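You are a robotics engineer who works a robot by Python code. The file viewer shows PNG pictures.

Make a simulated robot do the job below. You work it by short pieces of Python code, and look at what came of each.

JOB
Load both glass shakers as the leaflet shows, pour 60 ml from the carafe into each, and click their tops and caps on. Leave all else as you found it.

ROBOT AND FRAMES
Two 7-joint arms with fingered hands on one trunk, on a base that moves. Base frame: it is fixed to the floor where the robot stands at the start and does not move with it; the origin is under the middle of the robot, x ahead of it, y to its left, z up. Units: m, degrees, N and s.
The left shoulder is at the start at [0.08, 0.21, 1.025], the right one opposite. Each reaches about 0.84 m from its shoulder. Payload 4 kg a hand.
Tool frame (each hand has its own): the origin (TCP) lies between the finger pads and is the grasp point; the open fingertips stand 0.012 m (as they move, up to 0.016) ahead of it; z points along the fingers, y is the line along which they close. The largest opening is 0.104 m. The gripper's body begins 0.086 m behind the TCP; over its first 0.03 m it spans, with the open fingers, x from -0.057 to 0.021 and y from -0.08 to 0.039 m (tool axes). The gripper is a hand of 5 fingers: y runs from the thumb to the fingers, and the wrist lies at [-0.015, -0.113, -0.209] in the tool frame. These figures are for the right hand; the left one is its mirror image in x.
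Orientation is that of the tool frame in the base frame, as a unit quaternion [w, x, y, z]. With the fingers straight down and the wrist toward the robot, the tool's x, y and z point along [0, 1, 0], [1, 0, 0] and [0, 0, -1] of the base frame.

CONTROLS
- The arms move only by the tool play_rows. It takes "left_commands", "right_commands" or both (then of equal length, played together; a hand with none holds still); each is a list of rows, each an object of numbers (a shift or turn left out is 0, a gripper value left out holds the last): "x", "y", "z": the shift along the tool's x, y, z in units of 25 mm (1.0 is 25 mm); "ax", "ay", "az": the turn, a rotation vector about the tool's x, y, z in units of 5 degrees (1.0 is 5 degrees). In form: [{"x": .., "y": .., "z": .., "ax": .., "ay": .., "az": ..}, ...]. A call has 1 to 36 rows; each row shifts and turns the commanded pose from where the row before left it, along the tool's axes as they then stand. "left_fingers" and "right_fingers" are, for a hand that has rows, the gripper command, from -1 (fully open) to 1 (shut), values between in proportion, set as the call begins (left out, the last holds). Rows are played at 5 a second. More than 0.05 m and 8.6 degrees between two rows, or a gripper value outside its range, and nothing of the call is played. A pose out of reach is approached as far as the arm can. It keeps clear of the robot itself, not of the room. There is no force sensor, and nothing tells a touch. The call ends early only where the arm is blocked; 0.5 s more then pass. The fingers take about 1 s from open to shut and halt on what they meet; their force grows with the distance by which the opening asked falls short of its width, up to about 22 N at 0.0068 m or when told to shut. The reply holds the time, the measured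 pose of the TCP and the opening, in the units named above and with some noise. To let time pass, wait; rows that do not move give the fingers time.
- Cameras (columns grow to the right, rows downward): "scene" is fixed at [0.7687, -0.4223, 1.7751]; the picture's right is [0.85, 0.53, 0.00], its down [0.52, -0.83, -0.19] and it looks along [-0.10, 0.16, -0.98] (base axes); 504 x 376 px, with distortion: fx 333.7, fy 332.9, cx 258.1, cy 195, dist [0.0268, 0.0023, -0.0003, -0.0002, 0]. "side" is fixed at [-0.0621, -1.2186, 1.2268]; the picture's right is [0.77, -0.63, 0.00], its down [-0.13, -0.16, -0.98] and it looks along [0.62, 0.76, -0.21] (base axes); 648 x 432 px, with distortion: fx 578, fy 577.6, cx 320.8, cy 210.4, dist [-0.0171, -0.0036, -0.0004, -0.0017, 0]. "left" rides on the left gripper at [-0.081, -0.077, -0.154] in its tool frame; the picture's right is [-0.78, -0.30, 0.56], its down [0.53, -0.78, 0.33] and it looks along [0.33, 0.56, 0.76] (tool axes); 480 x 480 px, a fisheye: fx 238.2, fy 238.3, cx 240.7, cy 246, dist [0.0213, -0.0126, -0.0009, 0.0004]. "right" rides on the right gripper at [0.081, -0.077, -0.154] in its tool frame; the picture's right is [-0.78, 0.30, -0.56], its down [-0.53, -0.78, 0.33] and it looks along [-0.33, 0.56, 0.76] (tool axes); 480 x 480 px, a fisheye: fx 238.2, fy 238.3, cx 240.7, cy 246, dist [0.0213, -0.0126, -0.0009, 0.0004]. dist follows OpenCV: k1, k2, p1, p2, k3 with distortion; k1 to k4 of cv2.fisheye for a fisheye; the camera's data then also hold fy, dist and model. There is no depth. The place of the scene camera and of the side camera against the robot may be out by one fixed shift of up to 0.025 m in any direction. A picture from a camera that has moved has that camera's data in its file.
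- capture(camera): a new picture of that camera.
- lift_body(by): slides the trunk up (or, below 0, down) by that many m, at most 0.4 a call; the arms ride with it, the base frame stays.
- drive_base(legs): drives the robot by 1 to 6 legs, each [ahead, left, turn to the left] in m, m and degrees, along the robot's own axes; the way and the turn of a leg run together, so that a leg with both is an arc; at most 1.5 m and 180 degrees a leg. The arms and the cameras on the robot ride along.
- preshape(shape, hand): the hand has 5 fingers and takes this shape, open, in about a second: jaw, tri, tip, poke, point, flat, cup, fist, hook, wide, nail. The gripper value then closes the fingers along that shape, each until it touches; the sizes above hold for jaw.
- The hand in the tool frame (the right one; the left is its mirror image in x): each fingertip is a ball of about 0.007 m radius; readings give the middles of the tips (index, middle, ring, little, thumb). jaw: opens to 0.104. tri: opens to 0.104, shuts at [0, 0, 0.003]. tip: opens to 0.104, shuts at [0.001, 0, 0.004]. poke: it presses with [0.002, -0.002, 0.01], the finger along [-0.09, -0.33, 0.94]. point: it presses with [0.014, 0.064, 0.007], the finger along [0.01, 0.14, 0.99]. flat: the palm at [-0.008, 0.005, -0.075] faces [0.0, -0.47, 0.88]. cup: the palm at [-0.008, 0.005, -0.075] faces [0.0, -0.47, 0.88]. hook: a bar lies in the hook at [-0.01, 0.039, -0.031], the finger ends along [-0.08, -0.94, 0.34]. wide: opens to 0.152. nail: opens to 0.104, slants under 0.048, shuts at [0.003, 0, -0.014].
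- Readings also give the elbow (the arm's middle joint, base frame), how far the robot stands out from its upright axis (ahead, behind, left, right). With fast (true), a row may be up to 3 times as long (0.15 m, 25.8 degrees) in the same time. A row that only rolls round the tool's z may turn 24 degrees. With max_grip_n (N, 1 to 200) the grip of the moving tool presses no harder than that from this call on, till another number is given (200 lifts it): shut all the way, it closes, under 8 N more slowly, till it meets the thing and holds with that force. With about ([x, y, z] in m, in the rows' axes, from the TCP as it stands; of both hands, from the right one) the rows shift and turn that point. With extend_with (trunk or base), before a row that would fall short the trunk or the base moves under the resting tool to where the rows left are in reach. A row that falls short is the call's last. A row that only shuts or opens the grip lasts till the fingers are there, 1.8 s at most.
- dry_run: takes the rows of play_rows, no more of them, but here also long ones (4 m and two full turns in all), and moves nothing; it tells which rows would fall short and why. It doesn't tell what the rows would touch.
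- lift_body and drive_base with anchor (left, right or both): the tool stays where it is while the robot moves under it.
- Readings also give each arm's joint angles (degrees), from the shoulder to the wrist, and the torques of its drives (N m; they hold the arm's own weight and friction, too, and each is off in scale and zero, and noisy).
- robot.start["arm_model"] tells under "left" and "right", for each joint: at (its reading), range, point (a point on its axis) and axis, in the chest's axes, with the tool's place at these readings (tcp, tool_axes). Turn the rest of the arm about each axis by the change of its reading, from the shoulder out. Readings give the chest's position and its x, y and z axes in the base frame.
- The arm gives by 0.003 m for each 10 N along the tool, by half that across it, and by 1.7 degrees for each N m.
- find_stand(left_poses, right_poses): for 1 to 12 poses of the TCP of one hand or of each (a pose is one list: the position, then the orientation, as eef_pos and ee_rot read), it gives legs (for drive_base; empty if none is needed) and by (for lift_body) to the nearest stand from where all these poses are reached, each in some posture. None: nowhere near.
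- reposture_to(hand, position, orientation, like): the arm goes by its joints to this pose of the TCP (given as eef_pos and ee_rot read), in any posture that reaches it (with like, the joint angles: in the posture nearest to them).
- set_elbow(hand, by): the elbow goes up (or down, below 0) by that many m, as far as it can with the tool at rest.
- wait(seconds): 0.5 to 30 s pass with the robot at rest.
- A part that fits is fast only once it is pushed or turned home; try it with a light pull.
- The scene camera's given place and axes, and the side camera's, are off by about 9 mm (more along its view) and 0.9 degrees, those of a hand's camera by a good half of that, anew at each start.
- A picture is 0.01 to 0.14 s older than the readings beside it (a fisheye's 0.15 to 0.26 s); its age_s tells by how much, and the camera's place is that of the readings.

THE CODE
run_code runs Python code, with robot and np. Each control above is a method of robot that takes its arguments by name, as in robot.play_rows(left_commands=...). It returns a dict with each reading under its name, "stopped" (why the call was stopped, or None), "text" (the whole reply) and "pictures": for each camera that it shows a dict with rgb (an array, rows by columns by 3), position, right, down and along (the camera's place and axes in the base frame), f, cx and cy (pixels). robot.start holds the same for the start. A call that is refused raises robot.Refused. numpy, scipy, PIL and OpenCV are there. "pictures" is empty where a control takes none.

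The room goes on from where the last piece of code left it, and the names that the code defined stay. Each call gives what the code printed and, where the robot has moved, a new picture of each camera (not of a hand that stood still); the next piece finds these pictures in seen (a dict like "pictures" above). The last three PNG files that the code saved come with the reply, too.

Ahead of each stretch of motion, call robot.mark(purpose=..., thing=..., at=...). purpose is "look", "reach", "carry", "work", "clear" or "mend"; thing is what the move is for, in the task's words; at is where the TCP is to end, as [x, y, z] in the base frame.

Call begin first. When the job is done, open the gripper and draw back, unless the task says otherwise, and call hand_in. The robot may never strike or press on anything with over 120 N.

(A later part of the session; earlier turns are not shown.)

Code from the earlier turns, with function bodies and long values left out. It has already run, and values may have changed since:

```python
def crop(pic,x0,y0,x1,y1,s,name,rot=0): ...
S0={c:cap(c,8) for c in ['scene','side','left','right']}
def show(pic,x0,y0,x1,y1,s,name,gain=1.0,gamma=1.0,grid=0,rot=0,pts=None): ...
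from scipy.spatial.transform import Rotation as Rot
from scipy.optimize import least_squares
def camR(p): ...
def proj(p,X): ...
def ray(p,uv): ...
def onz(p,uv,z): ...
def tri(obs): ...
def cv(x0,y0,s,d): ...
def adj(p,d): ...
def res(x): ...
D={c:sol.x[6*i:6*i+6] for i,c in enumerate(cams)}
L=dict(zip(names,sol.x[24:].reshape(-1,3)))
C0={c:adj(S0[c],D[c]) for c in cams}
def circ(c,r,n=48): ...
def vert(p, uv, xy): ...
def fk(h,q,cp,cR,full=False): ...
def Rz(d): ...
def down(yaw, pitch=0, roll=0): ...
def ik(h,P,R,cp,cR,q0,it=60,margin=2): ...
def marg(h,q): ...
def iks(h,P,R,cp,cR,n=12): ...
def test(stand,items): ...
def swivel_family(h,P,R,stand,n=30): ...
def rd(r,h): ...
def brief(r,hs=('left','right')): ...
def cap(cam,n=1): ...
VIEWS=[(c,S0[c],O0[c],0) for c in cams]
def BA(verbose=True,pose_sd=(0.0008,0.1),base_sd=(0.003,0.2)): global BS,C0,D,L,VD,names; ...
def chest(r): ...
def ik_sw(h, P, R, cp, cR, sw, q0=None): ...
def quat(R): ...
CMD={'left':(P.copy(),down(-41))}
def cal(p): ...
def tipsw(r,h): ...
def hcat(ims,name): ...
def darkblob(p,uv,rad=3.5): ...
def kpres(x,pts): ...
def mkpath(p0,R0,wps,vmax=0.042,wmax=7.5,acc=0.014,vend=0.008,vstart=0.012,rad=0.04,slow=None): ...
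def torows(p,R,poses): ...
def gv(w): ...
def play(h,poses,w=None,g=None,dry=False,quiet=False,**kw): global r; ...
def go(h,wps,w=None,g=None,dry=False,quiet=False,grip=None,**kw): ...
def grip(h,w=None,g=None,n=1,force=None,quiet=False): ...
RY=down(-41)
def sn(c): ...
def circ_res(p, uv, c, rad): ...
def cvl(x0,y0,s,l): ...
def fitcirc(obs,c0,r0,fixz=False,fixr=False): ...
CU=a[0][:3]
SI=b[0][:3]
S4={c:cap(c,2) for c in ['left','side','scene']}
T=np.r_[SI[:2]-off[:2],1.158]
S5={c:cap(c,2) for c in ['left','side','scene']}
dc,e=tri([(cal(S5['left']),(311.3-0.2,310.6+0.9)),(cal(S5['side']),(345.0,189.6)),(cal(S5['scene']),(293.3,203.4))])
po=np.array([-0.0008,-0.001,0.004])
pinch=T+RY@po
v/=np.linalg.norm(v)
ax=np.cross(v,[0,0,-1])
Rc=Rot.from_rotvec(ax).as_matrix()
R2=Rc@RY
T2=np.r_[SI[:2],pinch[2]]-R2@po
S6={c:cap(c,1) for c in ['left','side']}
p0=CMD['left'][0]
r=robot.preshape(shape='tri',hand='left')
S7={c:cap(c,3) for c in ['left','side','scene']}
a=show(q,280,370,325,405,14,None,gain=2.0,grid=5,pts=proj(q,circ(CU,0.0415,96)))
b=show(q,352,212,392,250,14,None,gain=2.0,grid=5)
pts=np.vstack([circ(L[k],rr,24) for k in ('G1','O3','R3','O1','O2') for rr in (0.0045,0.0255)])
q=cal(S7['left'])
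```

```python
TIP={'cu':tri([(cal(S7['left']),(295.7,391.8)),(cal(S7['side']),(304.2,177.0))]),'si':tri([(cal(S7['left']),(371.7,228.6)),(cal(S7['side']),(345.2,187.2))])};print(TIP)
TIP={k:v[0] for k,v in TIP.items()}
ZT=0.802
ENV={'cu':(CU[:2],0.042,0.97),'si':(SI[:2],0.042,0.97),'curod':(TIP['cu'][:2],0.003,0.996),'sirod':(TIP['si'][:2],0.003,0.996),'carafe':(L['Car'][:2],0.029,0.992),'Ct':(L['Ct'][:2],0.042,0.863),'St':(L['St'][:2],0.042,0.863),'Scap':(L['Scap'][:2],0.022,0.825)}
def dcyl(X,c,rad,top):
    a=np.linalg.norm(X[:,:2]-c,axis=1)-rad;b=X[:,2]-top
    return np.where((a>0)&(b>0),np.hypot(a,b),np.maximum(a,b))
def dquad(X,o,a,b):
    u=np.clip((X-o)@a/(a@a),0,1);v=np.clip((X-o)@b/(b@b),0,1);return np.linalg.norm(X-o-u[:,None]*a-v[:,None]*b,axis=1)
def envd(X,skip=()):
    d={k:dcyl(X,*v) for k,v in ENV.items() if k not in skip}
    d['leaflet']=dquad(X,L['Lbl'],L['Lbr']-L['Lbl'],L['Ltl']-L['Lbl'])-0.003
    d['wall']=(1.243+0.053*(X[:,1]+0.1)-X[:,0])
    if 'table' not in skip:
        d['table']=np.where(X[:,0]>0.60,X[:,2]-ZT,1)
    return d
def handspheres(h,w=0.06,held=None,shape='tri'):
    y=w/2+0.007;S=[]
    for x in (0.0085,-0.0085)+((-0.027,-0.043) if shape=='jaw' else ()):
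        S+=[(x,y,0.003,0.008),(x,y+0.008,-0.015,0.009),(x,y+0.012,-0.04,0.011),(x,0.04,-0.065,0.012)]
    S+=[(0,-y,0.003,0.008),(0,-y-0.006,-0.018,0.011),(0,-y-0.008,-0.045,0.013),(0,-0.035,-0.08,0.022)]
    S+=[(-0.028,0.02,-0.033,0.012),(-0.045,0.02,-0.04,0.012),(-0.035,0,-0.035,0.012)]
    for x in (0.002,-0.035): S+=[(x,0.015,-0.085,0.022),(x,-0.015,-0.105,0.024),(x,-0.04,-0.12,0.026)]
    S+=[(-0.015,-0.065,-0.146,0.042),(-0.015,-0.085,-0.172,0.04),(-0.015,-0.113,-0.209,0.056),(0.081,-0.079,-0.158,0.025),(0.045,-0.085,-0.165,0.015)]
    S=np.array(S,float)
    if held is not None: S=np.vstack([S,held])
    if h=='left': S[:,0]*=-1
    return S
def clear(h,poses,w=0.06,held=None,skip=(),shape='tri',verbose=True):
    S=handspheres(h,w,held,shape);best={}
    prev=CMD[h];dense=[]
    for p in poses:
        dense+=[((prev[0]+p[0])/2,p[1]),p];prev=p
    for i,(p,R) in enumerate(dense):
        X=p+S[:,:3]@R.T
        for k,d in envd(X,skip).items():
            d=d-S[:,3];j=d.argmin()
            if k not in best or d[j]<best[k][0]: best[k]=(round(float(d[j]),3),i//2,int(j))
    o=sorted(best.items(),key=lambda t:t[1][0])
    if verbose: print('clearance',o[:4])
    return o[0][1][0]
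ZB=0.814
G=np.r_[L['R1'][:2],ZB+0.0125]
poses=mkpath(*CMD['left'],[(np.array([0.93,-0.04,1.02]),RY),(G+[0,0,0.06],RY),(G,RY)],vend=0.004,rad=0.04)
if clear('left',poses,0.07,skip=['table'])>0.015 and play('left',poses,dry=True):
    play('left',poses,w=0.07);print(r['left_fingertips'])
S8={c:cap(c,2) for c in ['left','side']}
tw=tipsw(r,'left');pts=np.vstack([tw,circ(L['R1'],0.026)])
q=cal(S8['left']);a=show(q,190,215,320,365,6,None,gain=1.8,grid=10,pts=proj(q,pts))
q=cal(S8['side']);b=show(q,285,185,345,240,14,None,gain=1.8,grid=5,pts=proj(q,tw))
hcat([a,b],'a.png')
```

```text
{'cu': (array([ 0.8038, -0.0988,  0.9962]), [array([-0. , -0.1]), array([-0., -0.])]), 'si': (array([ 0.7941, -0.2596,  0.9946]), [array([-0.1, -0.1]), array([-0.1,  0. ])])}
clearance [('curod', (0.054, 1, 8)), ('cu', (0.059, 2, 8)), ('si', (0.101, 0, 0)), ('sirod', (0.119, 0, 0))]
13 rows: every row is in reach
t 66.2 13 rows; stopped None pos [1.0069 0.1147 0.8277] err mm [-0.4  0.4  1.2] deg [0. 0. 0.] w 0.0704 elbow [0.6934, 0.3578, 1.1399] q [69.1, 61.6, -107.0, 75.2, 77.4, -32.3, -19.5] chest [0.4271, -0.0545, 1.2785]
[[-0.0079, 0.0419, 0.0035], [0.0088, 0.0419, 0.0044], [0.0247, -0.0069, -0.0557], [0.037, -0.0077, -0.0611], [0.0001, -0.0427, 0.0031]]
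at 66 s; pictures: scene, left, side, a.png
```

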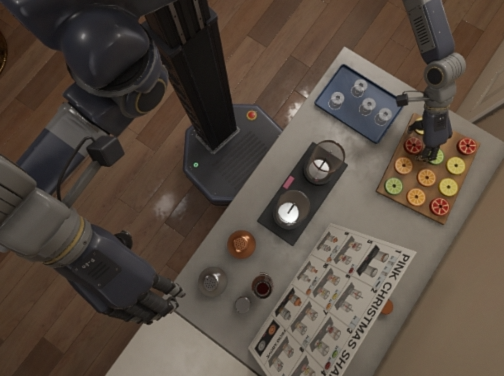

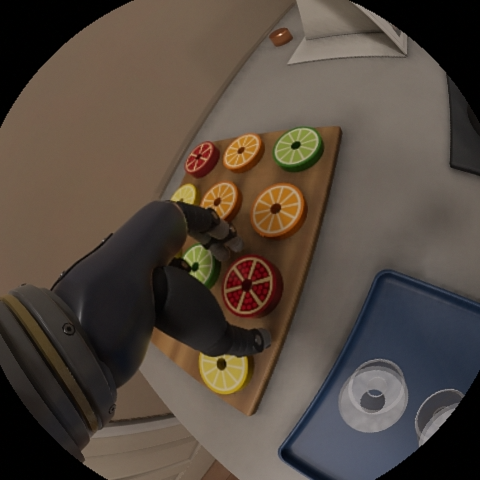

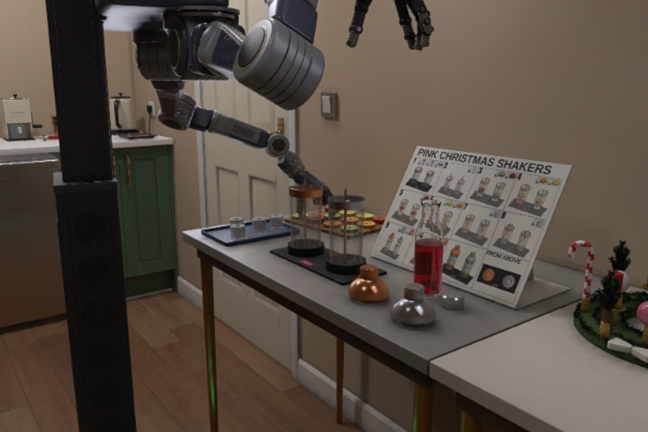

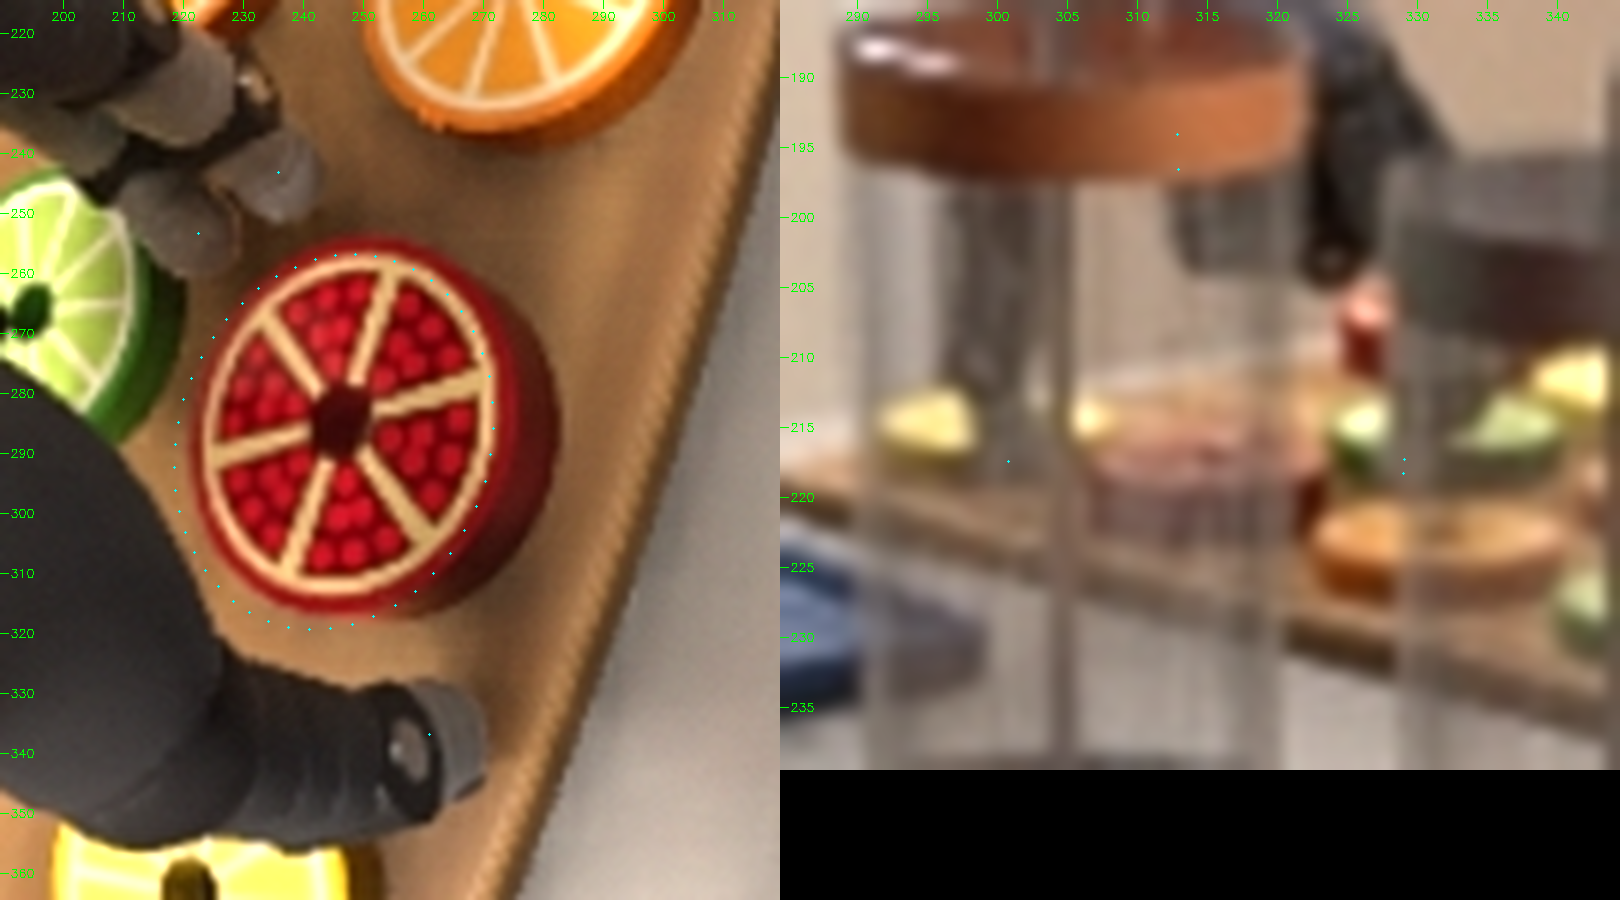

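```python
def holes(p,keys,rr=0.0075):
    q=cal(p);ob={}
    for k in keys:
        u=proj(q,L[k])[0];rad=rr/np.linalg.norm(L[k]-q['position'])*238
        if k[0]=='R':
            im=dict(p);im['f32']=np.repeat(p['f32'][:,:,:1],3,2);ob[k]=darkblob(im,darkblob(im,u,rad*1.1),rad*0.9)
        else: ob[k]=darkblob(p,u,rad)
    return ob
ob8=holes(S8['left'],'R1 O1 G1 O3 R3 O2 Y1'.split());ob4=holes(S4['left'],'R3 O3 G1 O1 O2 Y3 G2 Y2'.split());ob7=holes(S7['left'],'Y1 R1 O1 O2 G2 Y2 Y3'.split())
ob7.update(cv(260,190,5,dict(pink=(655,715),Mfr=(497,178),Mfl=(142,955),Mnl=(459,1140),Lbl=(243,439))))
a=show(S8['left'],170,110,400,440,3.6,None,gain=1.6,pts=list(ob8.values()),grid=20);b=show(S4['left'],190,340,380,480,3.6,None,gain=1.4,pts=list(ob4.values()));hcat([a,b],'a.png')
VIEWS+= [('left',S8['left'],ob8,1),('left',S4['left'],ob4,1),('left',S7['left'],ob7,1)]
BA(False)
for k in 'R1 G1 Y1 O1 O2 O3 R2 R3 Y2 Y3 I1 I2 I3 I4'.split():print(k,L[k])
```

```text
scene [ 0.0238 -0.0052 -0.0106] [-0.5893 -0.1228  0.3157] sd [0.0022 0.002  0.0017]
side [ 0.0064 -0.0063  0.0281] [-0.6196 -0.131   0.2318] sd [0.003  0.0024 0.0029]
left [-0.      0.0008 -0.0019] [-0.4267 -0.2464  0.602 ] sd [0.0008 0.0008 0.001 ]
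right [-0.0036 -0.0049 -0.0096] [ 0.0074 -0.3018  0.0567] sd [0.0009 0.0011 0.0014]
base [0.0004 0.0008] 0.01678822890315247
0 scene rms 0.25 [] [ 0. -0. -0.] [-0. -0. -0.]
1 side rms 0.35 [] [-0.  0. -0.] [ 0. -0. -0.]
2 left rms 0.35 [] [-0.0002 -0.0001 -0.0001] [-0.0159  0.0014 -0.0163]
3 right rms 0.41 [] [-0.      0.     -0.0001] [-0.0382  0.0018 -0.0021]
4 left rms 0.34 [('At', np.float64(1.1))] [-0.      0.0001  0.0006] [ 0.0288 -0.0713  0.0823]
5 right rms 0.32 [('Bt', np.float64(1.1))] [ 0.0001  0.0002 -0.0003] [ 0.0158 -0.0037  0.0063]
6 left rms 0.28 [] [ 0.0003  0.0006 -0.0003] [-0.002   0.032   0.0217]
7 left rms 0.09 [] [-0.0017  0.0008  0.    ] [-0.0614 -0.0541 -0.0603]
8 left rms 0.16 [] [ 0.0009 -0.0005 -0.0003] [ 0.0183  0.0706 -0.0036]
9 left rms 0.17 [] [ 0.0001 -0.0002 -0.0001] [-0.0093  0.0108  0.0023]
R1 [1.0061 0.1131 0.8255]
G1 [ 1.0159 -0.0269  0.8218]
Y1 [1.0007 0.1829 0.822 ]
O1 [1.011  0.043  0.8218]
O2 [1.0852 0.0458 0.8218]
O3 [ 1.086  -0.0218  0.8218]
R2 [1.1404 0.1935 0.8253]
R3 [ 1.155  -0.0126  0.8258]
Y2 [1.1403 0.1227 0.822 ]
Y3 [1.1507 0.0529 0.822 ]
I1 [0.7394 0.1157 0.8453]
I2 [0.7786 0.1875 0.8453]
I3 [0.8293 0.1478 0.8452]
I4 [0.8856 0.1445 0.8452]
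at 66 s; pictures: a.png
```

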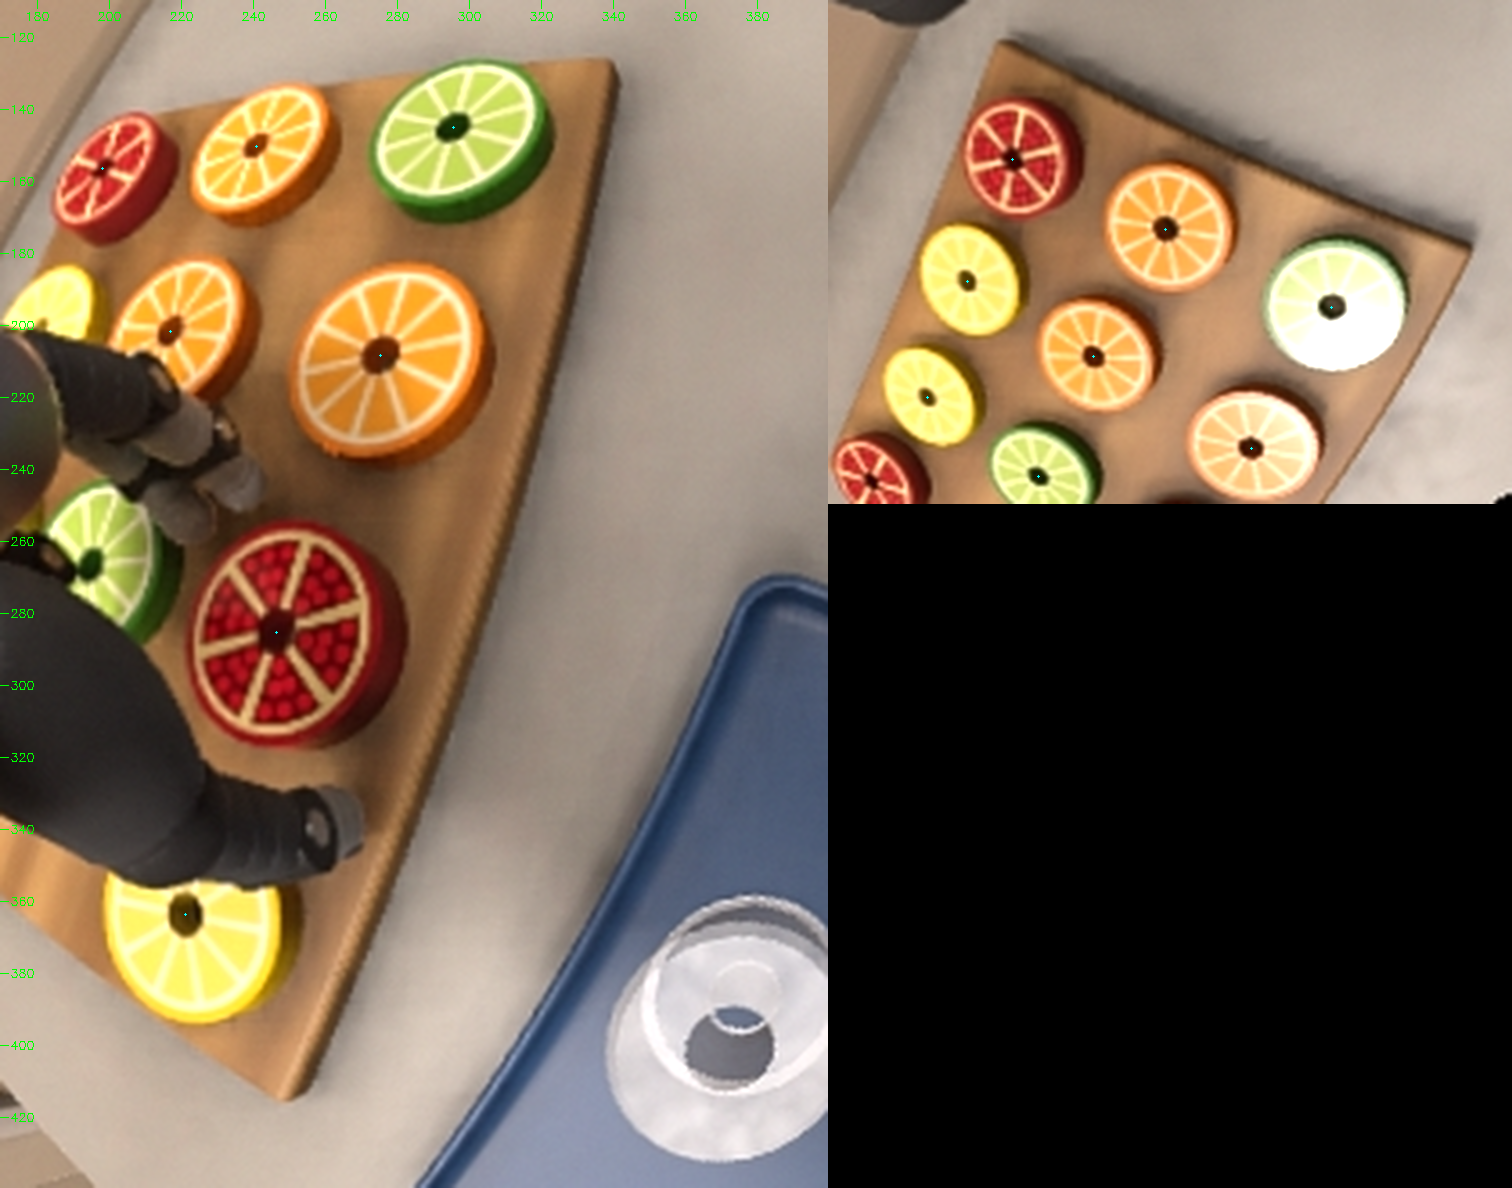

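```python
def mount(h):
    s=1 if h=='right' else -1
    p=dict(S0[h]);tp,tR=rd(robot.start,h)
    p['position']=np.array([0.081*s,-0.077,-0.154]);R=tR.T@camR(S0[h])
    return p,R
print(mount('left')[1].T, mount('right')[1].T)
Rs=[rd(rr,'left')[1].T@camR(pp) for rr,pp in ((robot.start,S0['left']),(r,S8['left']))];print(Rs[1].T, rd(r,'left')[1].T@(S8['left']['position']-rd(r,'left')[0]))
Rl=Rot.from_matrix(np.array(Rs+[np.diag([-1,1,1])@mount('right')[1]@np.diag([-1,1,1])])).mean().as_matrix()
CT0={}
for h in('left','right'):
    p,_=mount(h);R=Rl if h=='left' else np.diag([-1,1,1])@Rl@np.diag([-1,1,1]);p['right'],p['down'],p['along']=R.T;p.pop('f32');CT0[h]=p
def camT(h): return adj(CT0[h],D[h])
def toolpose(q,h='left'):
    c=camT(h);R=camR(q)@camR(c).T;return np.array(q['position'])-R@c['position'],R
tp,tR=toolpose(VD[7]);print('true tool',tp,'cmd',CMD['left'][0],'read',r['left_eef_pos'],np.degrees(Rot.from_matrix(tR@RY.T).as_rotvec()))
print('slice top in tool',tR.T@(L['R1']-tp))
q=VD[7];print(fitcirc([(q,cvl(190,215,6,[(560,420),(545,335),(500,272),(530,530),(480,585),(420,615)]))],L['R1']-[0,0,0.012],0.026,fixr=True))
for z in (0.812,0.814,0.816): print(z,circ_res(q,cvl(190,215,6,[(560,420),(545,335),(530,530),(480,585),(420,615)]),np.r_[L['R1'][:2],z],0.026))
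print(fitcirc([(q,cvl(190,215,6,[(190,450),(215,340),(290,260),(370,236),(470,275),(517,400),(480,520),(400,595),(320,613),(230,565)]))],L['R1'],0.026,fixz=True))
```

```text
[[-0.7752 -0.2965  0.5578]
 [ 0.5358 -0.7764  0.3319]
 [ 0.3347  0.5562  0.7607]] [[-0.7781  0.2958 -0.5541]
 [-0.5342 -0.7757  0.336 ]
 [-0.3304  0.5574  0.7616]]
[[-0.7758 -0.2972  0.5566]
 [ 0.5358 -0.7761  0.3324]
 [ 0.3332  0.5561  0.7614]] [-0.082  -0.0769 -0.1537]
true tool [1.0074 0.1156 0.8281] cmd [1.0073 0.1143 0.8265] read [1.0069, 0.1147, 0.8277] [ 0.0854 -0.0183  0.1066]
slice top in tool [-0.0028  0.0005  0.0025]
(array([1.0013, 0.1115, 0.8224, 0.026 ]), array([ 0.2,  0.2, -0.2, -0.3, -0.1,  0.2,  0. ,  0. ]))
0.812 [-0.0735 -1.3455  0.3828  0.8503  0.9426]
0.814 [-1.1092 -2.0108 -0.7231 -0.0559  0.4353]
0.816 [-2.1724 -2.7251 -1.8516 -0.9978 -0.1323]
(array([1.0063, 0.1125, 0.8255, 0.0261]), array([ 0. , -0.3,  0.1,  0.3, -0.1, -0.3,  0.2,  0.2, -0.1,  0. ,  0. ,  0. ]))
at 66 s; pictures: none, as the robot has not moved
```

```python
G=CMD['left'][0]+RY@np.array([-0.0025,0.0,0.0033])
play('left',[(G,RY)],quiet=True)
grip('left',g=1,force=6);print(r['left_fingertips'])
p=cap('left',1);show(p,190,215,320,365,5,'a.png',gain=1.8,grid=10)
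```

```text
t 68.4 1 rows; stopped None pos [1.0057 0.1129 0.825 ] err mm [0.1 0.5 1.8] deg [-0.1 -0.   0.2] w 0.0447 elbow [0.6939, 0.3559, 1.1381] q [68.8, 61.1, -107.2, 75.0, 76.8, -31.9, -19.1] chest [0.4271, -0.0546, 1.2785]
[[-0.0095, 0.0286, 0.0041], [0.0095, 0.0272, 0.0042], [0.025, -0.0072, -0.0567], [0.0354, -0.0073, -0.0641], [0.0001, -0.0328, 0.0033]]
at 68 s; pictures: scene, left, side, a.png
```

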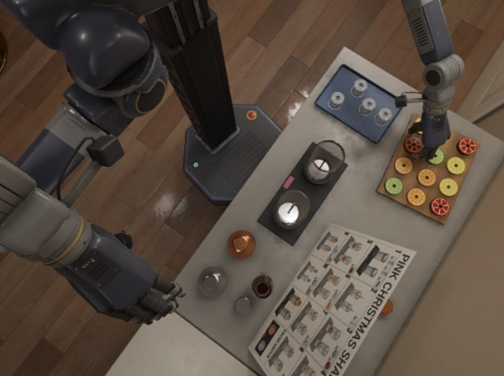

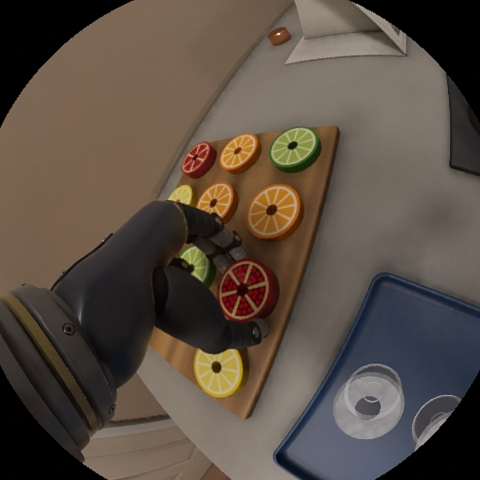

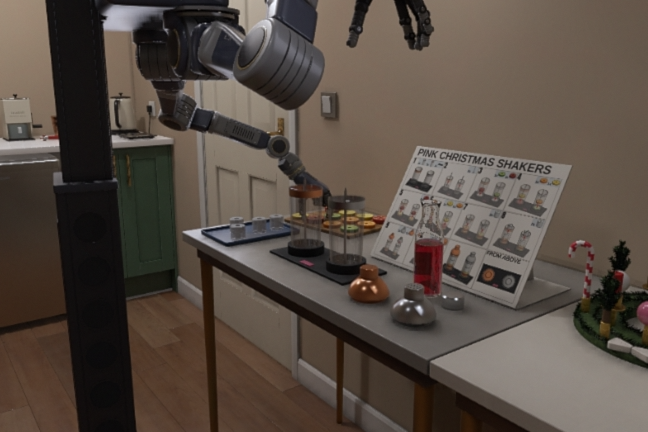

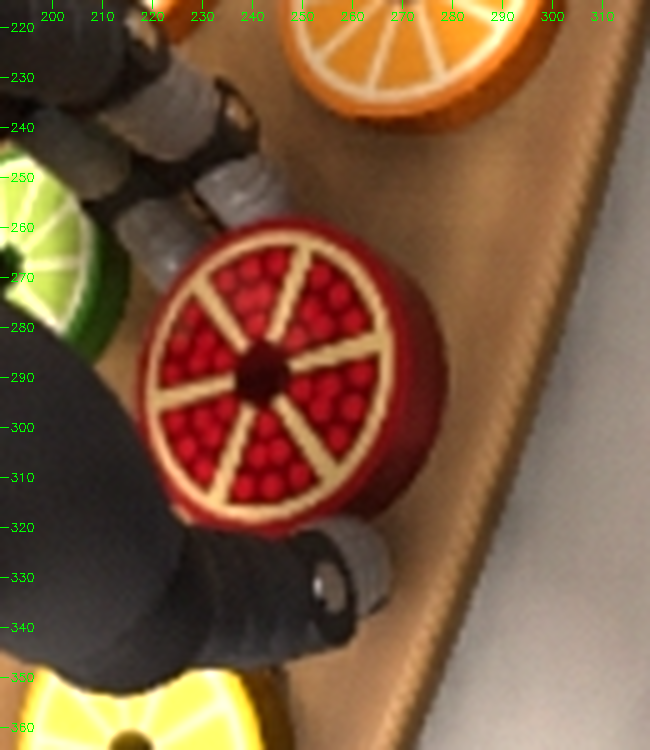

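```python
TIP={'cu':tri([(VD[9],(295.7,391.8)),(C0['side'],(304.2,177.0))])[0],'si':tri([(VD[9],(371.7,228.6)),(C0['side'],(345.2,187.2))])[0]};print(TIP)
def held_hole(p,red,ztop,guess=(242,289)):
    im=dict(p)
    if red: im['f32']=np.repeat(p['f32'][:,:,:1],3,2)
    uv=darkblob(im,darkblob(im,guess,10),8)
    return onz(camT('left'),uv,ztop),uv
ho,uv=held_hole(p,True,-0.0005);print(ho,uv)
def carry_to(tip,ho,zhover,R=RY,via=None,held_r=0.026):
    T=np.r_[tip[:2]-(R@ho)[:2],zhover];p0,R0=CMD['left']
    d=T[:2]-p0[:2];u=d/np.linalg.norm(d)
    wps=[(p0+[0,0,0.06],R0)]+(via or [])+[(np.r_[T[:2]-u*0.085,zhover+0.012],R),(T,R)]
    poses=mkpath(p0,R0,wps,vend=0.005,vstart=0.008,rad=0.045)
    c=clear('left',poses,0.052,held=[[np.cos(a)*0.018,np.sin(a)*0.018,0.005,0.008] for a in np.arange(8)*np.pi/4],skip=['table'])
    return poses,c
robot.mark(purpose='carry',thing='red slice',at=[0.804,-0.099,0.99])
poses,c=carry_to(TIP['cu'],ho,1.018)
if c>0.004 and play('left',poses,dry=True): play('left',poses)
S9={c:cap(c,2) for c in ['left','side']}
q=cal(S9['left']);a=show(q,200,235,340,365,6,None,gain=1.8,grid=10,pts=proj(q,np.vstack([circ(CU,0.0415),TIP['cu'],circ(np.r_[TIP['cu'][:2],1.0185],0.005,16)])))
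q=cal(S9['side']);b=show(q,280,150,330,200,15,None,gain=1.8,grid=5,pts=proj(q,np.vstack([TIP['cu'],circ(np.r_[TIP['cu'][:2],1.0185],0.026,16)])))
hcat([a,b],'a.png')
```

```text
{'cu': array([ 0.8033, -0.0993,  0.9964]), 'si': array([ 0.7939, -0.26  ,  0.9949])}
[ 0.0009 -0.0026 -0.0005] (np.float64(241.85892725936804), np.float64(290.0576373581516))
clearance [('curod', (0.011, 11, 26)), ('cu', (0.035, 12, 26)), ('si', (0.096, 12, 0)), ('sirod', (0.123, 12, 1))]
13 rows: every row is in reach
t 71.5 13 rows; stopped None pos [ 0.8043 -0.1028  1.0186] err mm [-0.3 -1.2  0.6] deg [-0.1 -0.   0.2] w 0.0432 elbow [0.8014, 0.2739, 1.1861] q [40.6, 71.9, -94.9, 127.4, 40.3, -78.5, 61.3] chest [0.4261, -0.0552, 1.2773]
at 71 s; pictures: scene, left, side, a.png
```

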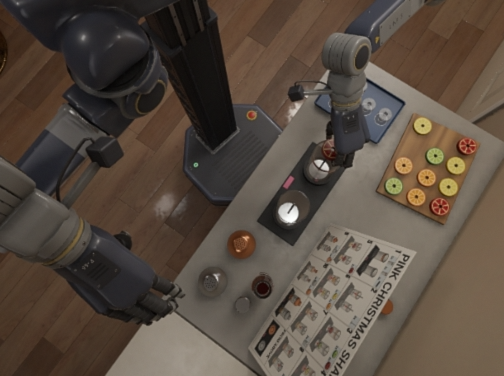

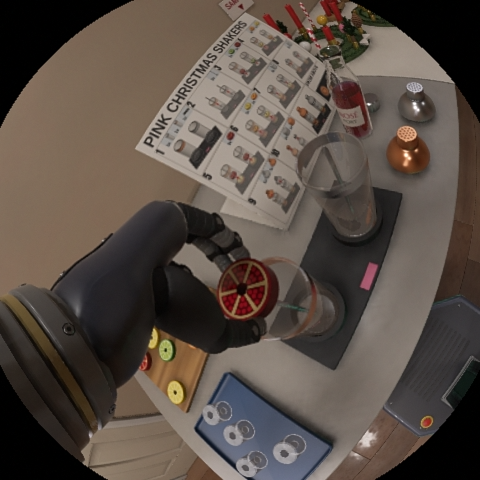

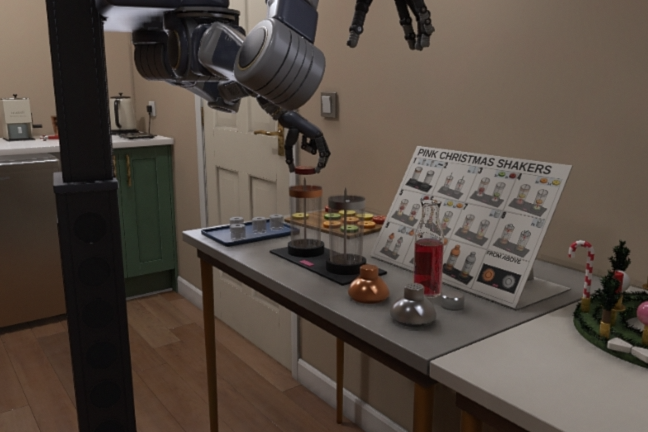

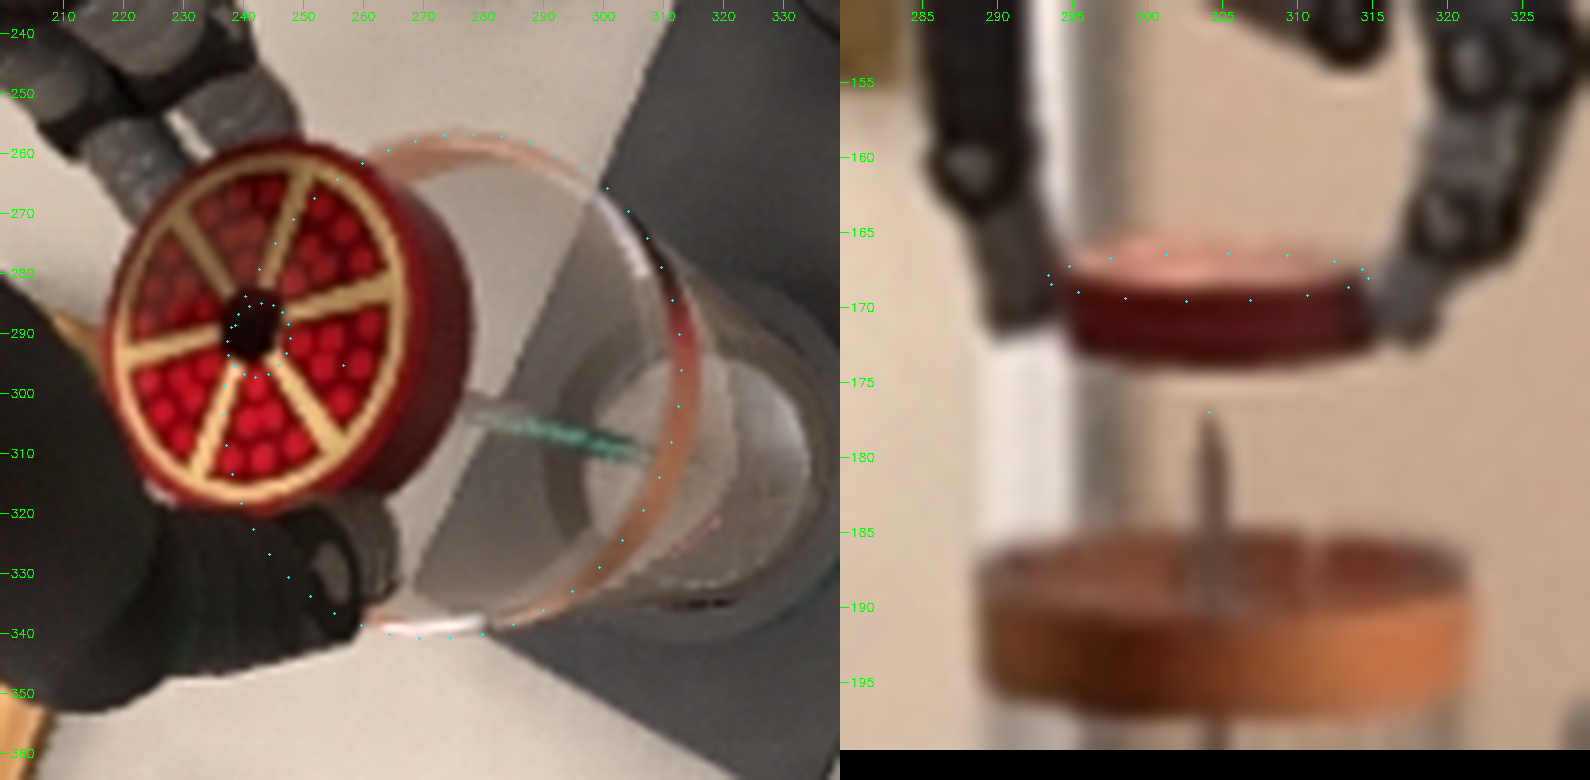

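```python
T=CMD['left'][0]+[-0.0004,0.0014,0]
go('left',[(T-[0,0,0.006],RY),(np.r_[T[:2],0.9875],RY)],vmax=0.008,vstart=0.005,vend=0.004,rad=0.003)
def look_thread(which,name='a.png'):
    global SL
    SL={c:cap(c,2) for c in ['left','side']};C=CU if which=='cu' else SI
    q=cal(SL['left']);a=show(q,200,235,340,365,5,None,gain=1.8,grid=10)
    q=cal(SL['side']);u=proj(q,C)[0];b=show(q,u[0]-27,u[1]-40,u[0]+27,u[1]+75,7,None,gain=1.7,grid=10)
    hcat([a,b],name)
look_thread('cu')
```

```text
t 73.4 4 rows; stopped None pos [ 0.8034 -0.0998  0.9878] err mm [-0.8  0.4  0.3] deg [-0.1 -0.   0.2] w 0.0432 elbow [0.7899, 0.2793, 1.1674] q [42.9, 67.9, -101.5, 126.0, 33.5, -74.8, 61.3] chest [0.426, -0.055, 1.2773]
at 73 s; pictures: scene, left, side, a.png
```

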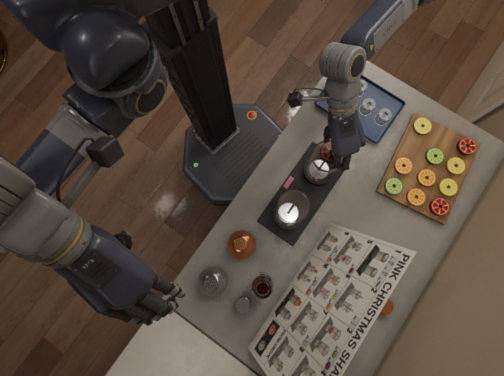

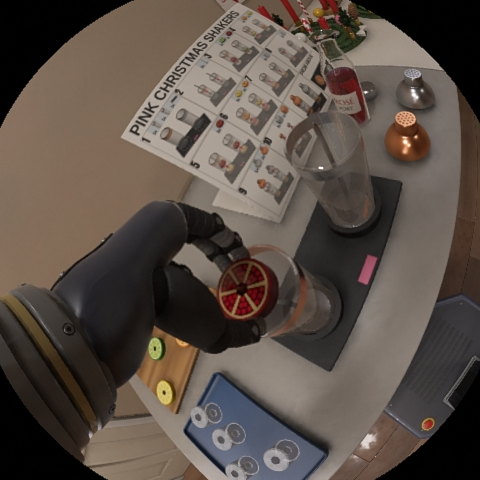

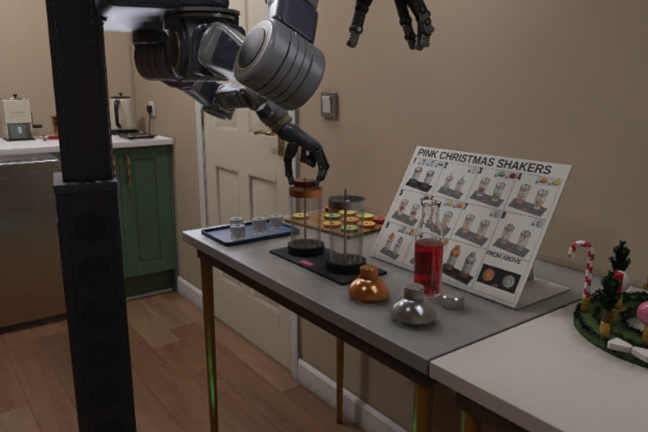

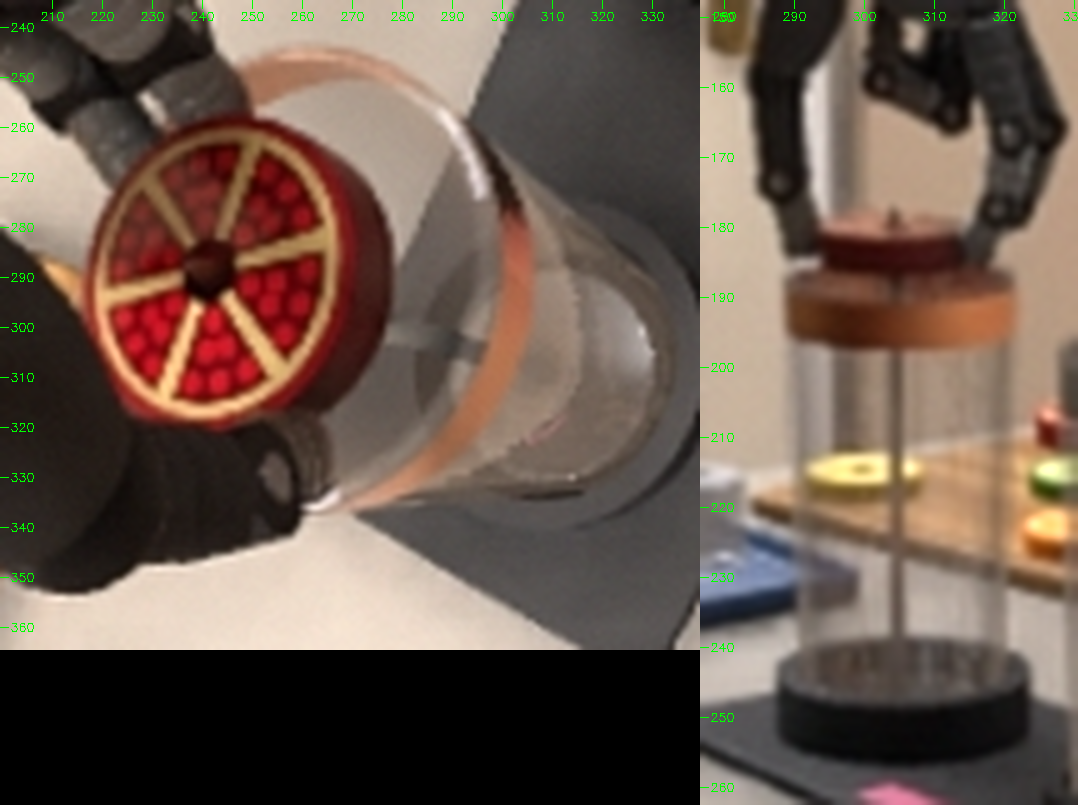

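```python
def release_and_reach(thing,G,R=RY,w=0.068,wrel=None,via=None,rise=0.04,prev='slice'):
    p0,R0=CMD['left']
    robot.mark(purpose='clear',thing=prev,at=(p0+[0,0,rise]).tolist())
    grip('left',w=wrel or w,quiet=True)
    robot.mark(purpose='reach',thing=thing,at=G.tolist())
    d=G[:2]-p0[:2];u=d/np.linalg.norm(d)
    wps=[(p0+[0,0,rise],R0),(np.r_[p0[:2]+u*0.09,p0[2]+rise],None)]+(via or [])+[(G+[0,0,0.06],R),(G,R)]
    poses=mkpath(p0,R0,wps,vend=0.003,vstart=0.01,rad=0.035)
    c=clear('left',poses[2:],w,skip=['table']) if False else clear('left',poses,w,skip=['table'])
    if c>0.003 and play('left',poses,dry=True): play('left',poses,w=w)
    else: raise RuntimeError('path')
def pnp(p,ob):
    q0=cal(p);X=np.array([L[k] for k in ob]);uv=np.array(list(ob.values()))
    f=lambda d:np.r_[((proj(adj(q0,d),X)-uv)/0.25).ravel(),d[:3]/0.0015,d[3:]/np.radians(0.12)]
    s=least_squares(f,np.zeros(6),x_scale=0.001,loss='soft_l1');return adj(q0,s.x),s
def look_pick(k,others,name='a.png'):
    global SP
    SP={c:cap(c,1) for c in ['left','side']}
    ob=holes(SP['left'],[k]+others);q,s=pnp(SP['left'],ob);tp,tR=toolpose(q)
    o=onz(q,ob[k],L[k][2]);print('true tool',tp,'slice top in tool',tR.T@(o-tp),'res',np.round(s.fun[:-6]*0.25,1))
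    a=show(SP['left'],170,170,340,380,4,None,gain=1.6,grid=10,pts=list(ob.values()))
    q=cal(SP['side']);u=proj(q,L[k])[0];b=show(q,u[0]-30,u[1]-30,u[0]+30,u[1]+20,12,None,gain=1.7,grid=5)
    hcat([a,b],name);return tR.T@(o-tp)
release_and_reach('green slice',np.r_[L['G1'][:2],0.8225],prev='red slice')
o=look_pick('G1',['O1','O3'])
```

```text
clearance [('cu', (0.014, 0, 0)), ('curod', (0.029, 0, 8)), ('si', (0.086, 0, 0)), ('sirod', (0.117, 0, 1))]
13 rows: every row is in reach
t 77.9 13 rows; stopped None pos [ 1.0143 -0.0256  0.8245] err mm [-1.6  1.3  2. ] deg [-0.2 -0.2  0.1] w 0.0699 elbow [0.7626, 0.2824, 1.1325] q [47.0, 59.2, -103.8, 72.3, 54.4, -32.8, 13.4] chest [0.4257, -0.0568, 1.2799]
true tool [ 1.018  -0.0257  0.8242] slice top in tool [-0.0018 -0.0018  0.0024] res [ 0.  -1.3 -0.8  0.1  8.4  0.8]
at 78 s; pictures: scene, left, side, a.png
```

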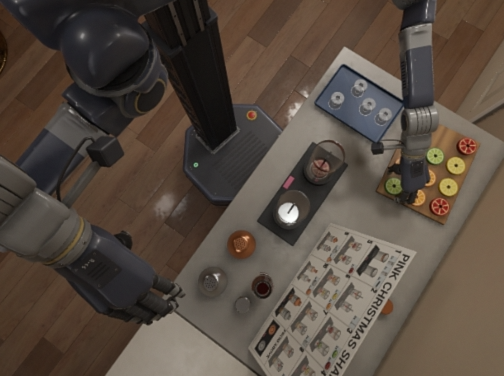

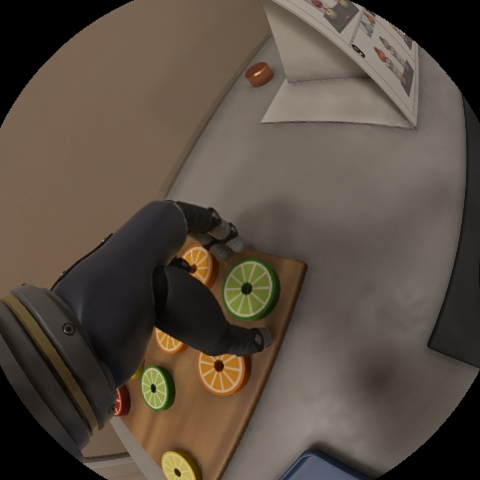

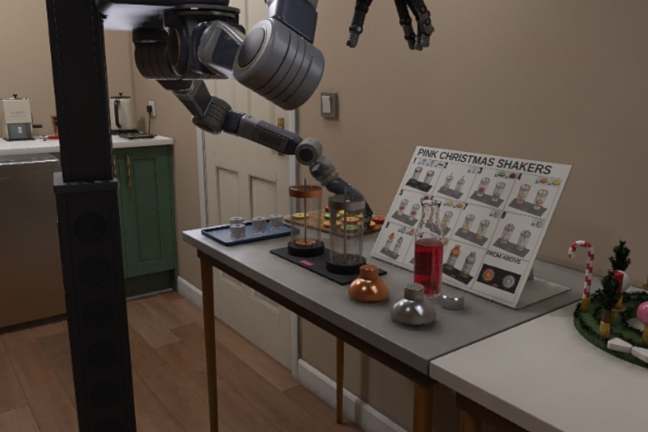

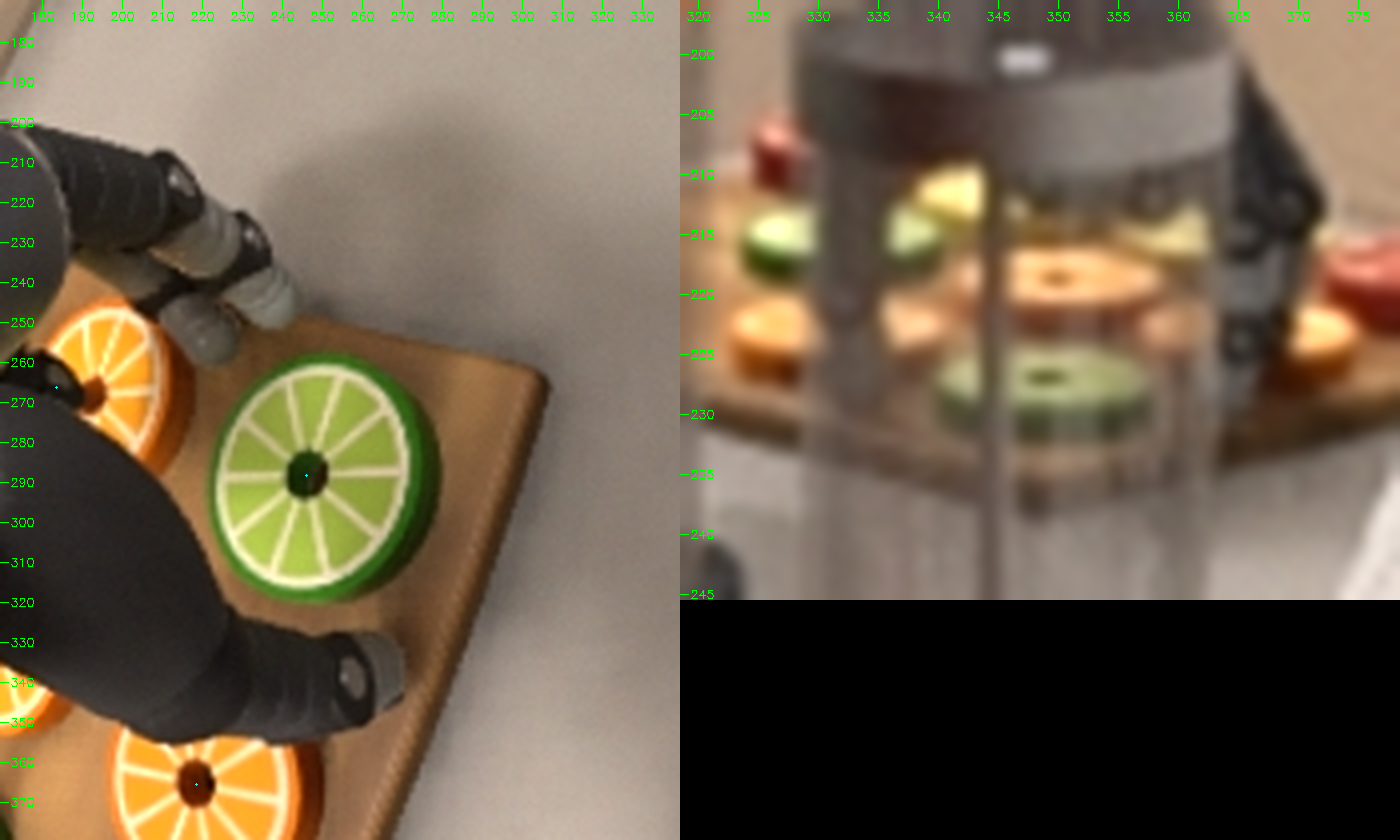

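```python
play('left',[(CMD['left'][0]+RY@np.array([-0.0012,0.0,0.0018]),RY)],quiet=True)
grip('left',g=1,force=6);print(r['left_fingertips'])
p=cap('left',1);show(p,190,215,320,365,5,'a.png',gain=1.8,grid=10)
ho,uv=held_hole(p,False,0.0015);print(ho,uv)
```

```text
t 79.1 1 rows; stopped None pos [ 1.0155 -0.0277  0.8234] err mm [0.3 0.1 2.7] deg [-0.2 -0.1  0. ] w 0.0596 elbow [0.7615, 0.2857, 1.1304] q [47.0, 59.0, -103.7, 72.4, 53.9, -32.7, 13.6] chest [0.4252, -0.0569, 1.2799]
[[-0.0095, 0.0339, 0.0045], [0.0092, 0.0357, 0.0039], [0.0242, -0.0076, -0.0557], [0.0371, -0.0083, -0.0619], [-0.0004, -0.0379, 0.003]]
[ 0.0005 -0.0013  0.0015] (np.float64(243.17121897742115), np.float64(288.8682526421144))
at 79 s; pictures: scene, left, side, a.png
```

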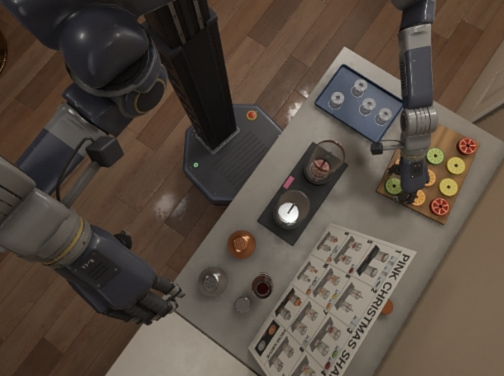

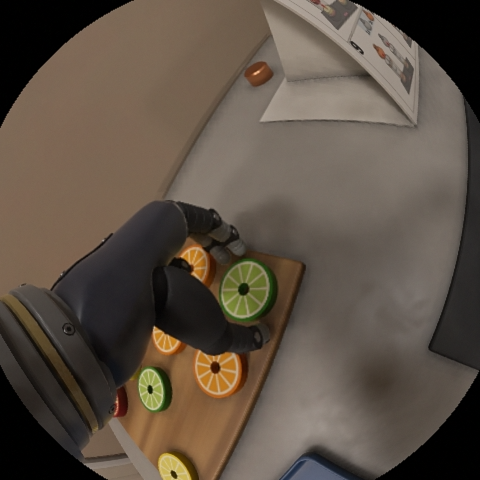

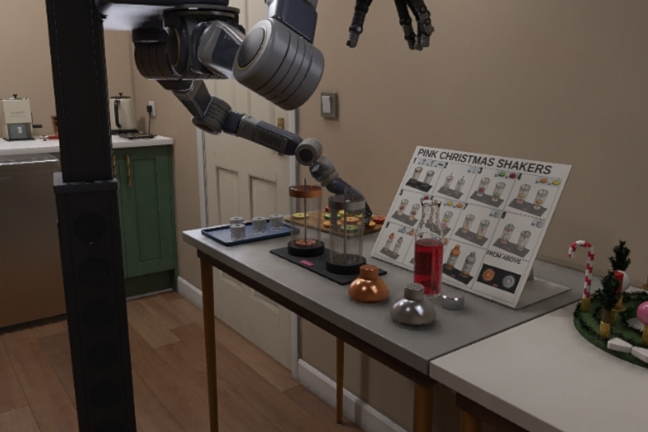

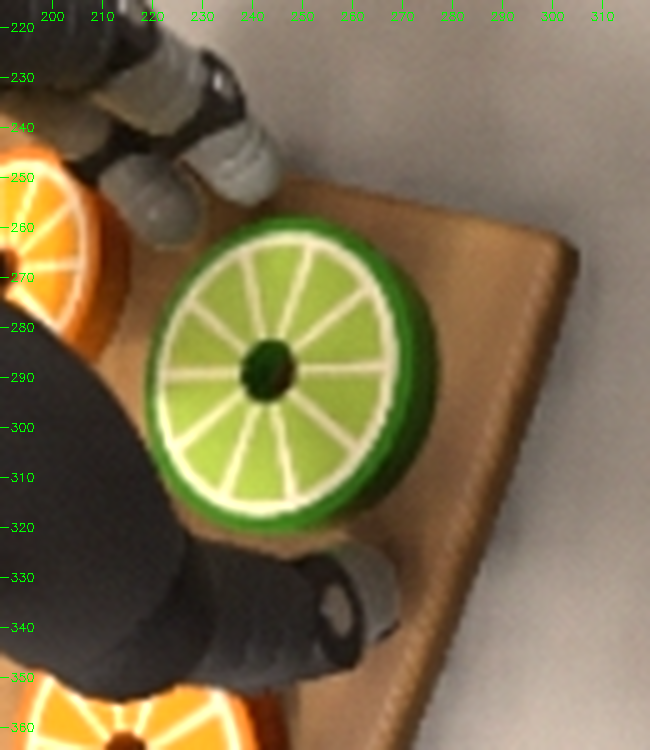

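```python
P_=CMD['left'][0]+[0,0,0.003]
play('left',[(P_,RY)]*3);print(r['left_fingertips'])
p=cap('left',1);show(p,190,215,320,365,5,'a.png',gain=1.8,grid=10)
```

```text
t 80.2 3 rows; stopped None pos [ 1.0155 -0.0275  0.8238] err mm [0.3 0.3 0.1] deg [ 0.2 -0.1  0. ] w 0.043 elbow [0.7615, 0.2857, 1.1304] q [47.0, 59.1, -103.7, 72.4, 54.1, -33.0, 13.6] chest [0.4257, -0.0568, 1.2799]
[[-0.0088, 0.0247, 0.004], [0.0089, 0.0259, 0.0039], [0.0244, -0.007, -0.0564], [0.036, -0.0082, -0.0624], [0.0, -0.0348, 0.0035]]
at 80 s; pictures: scene, left, side, a.png
```

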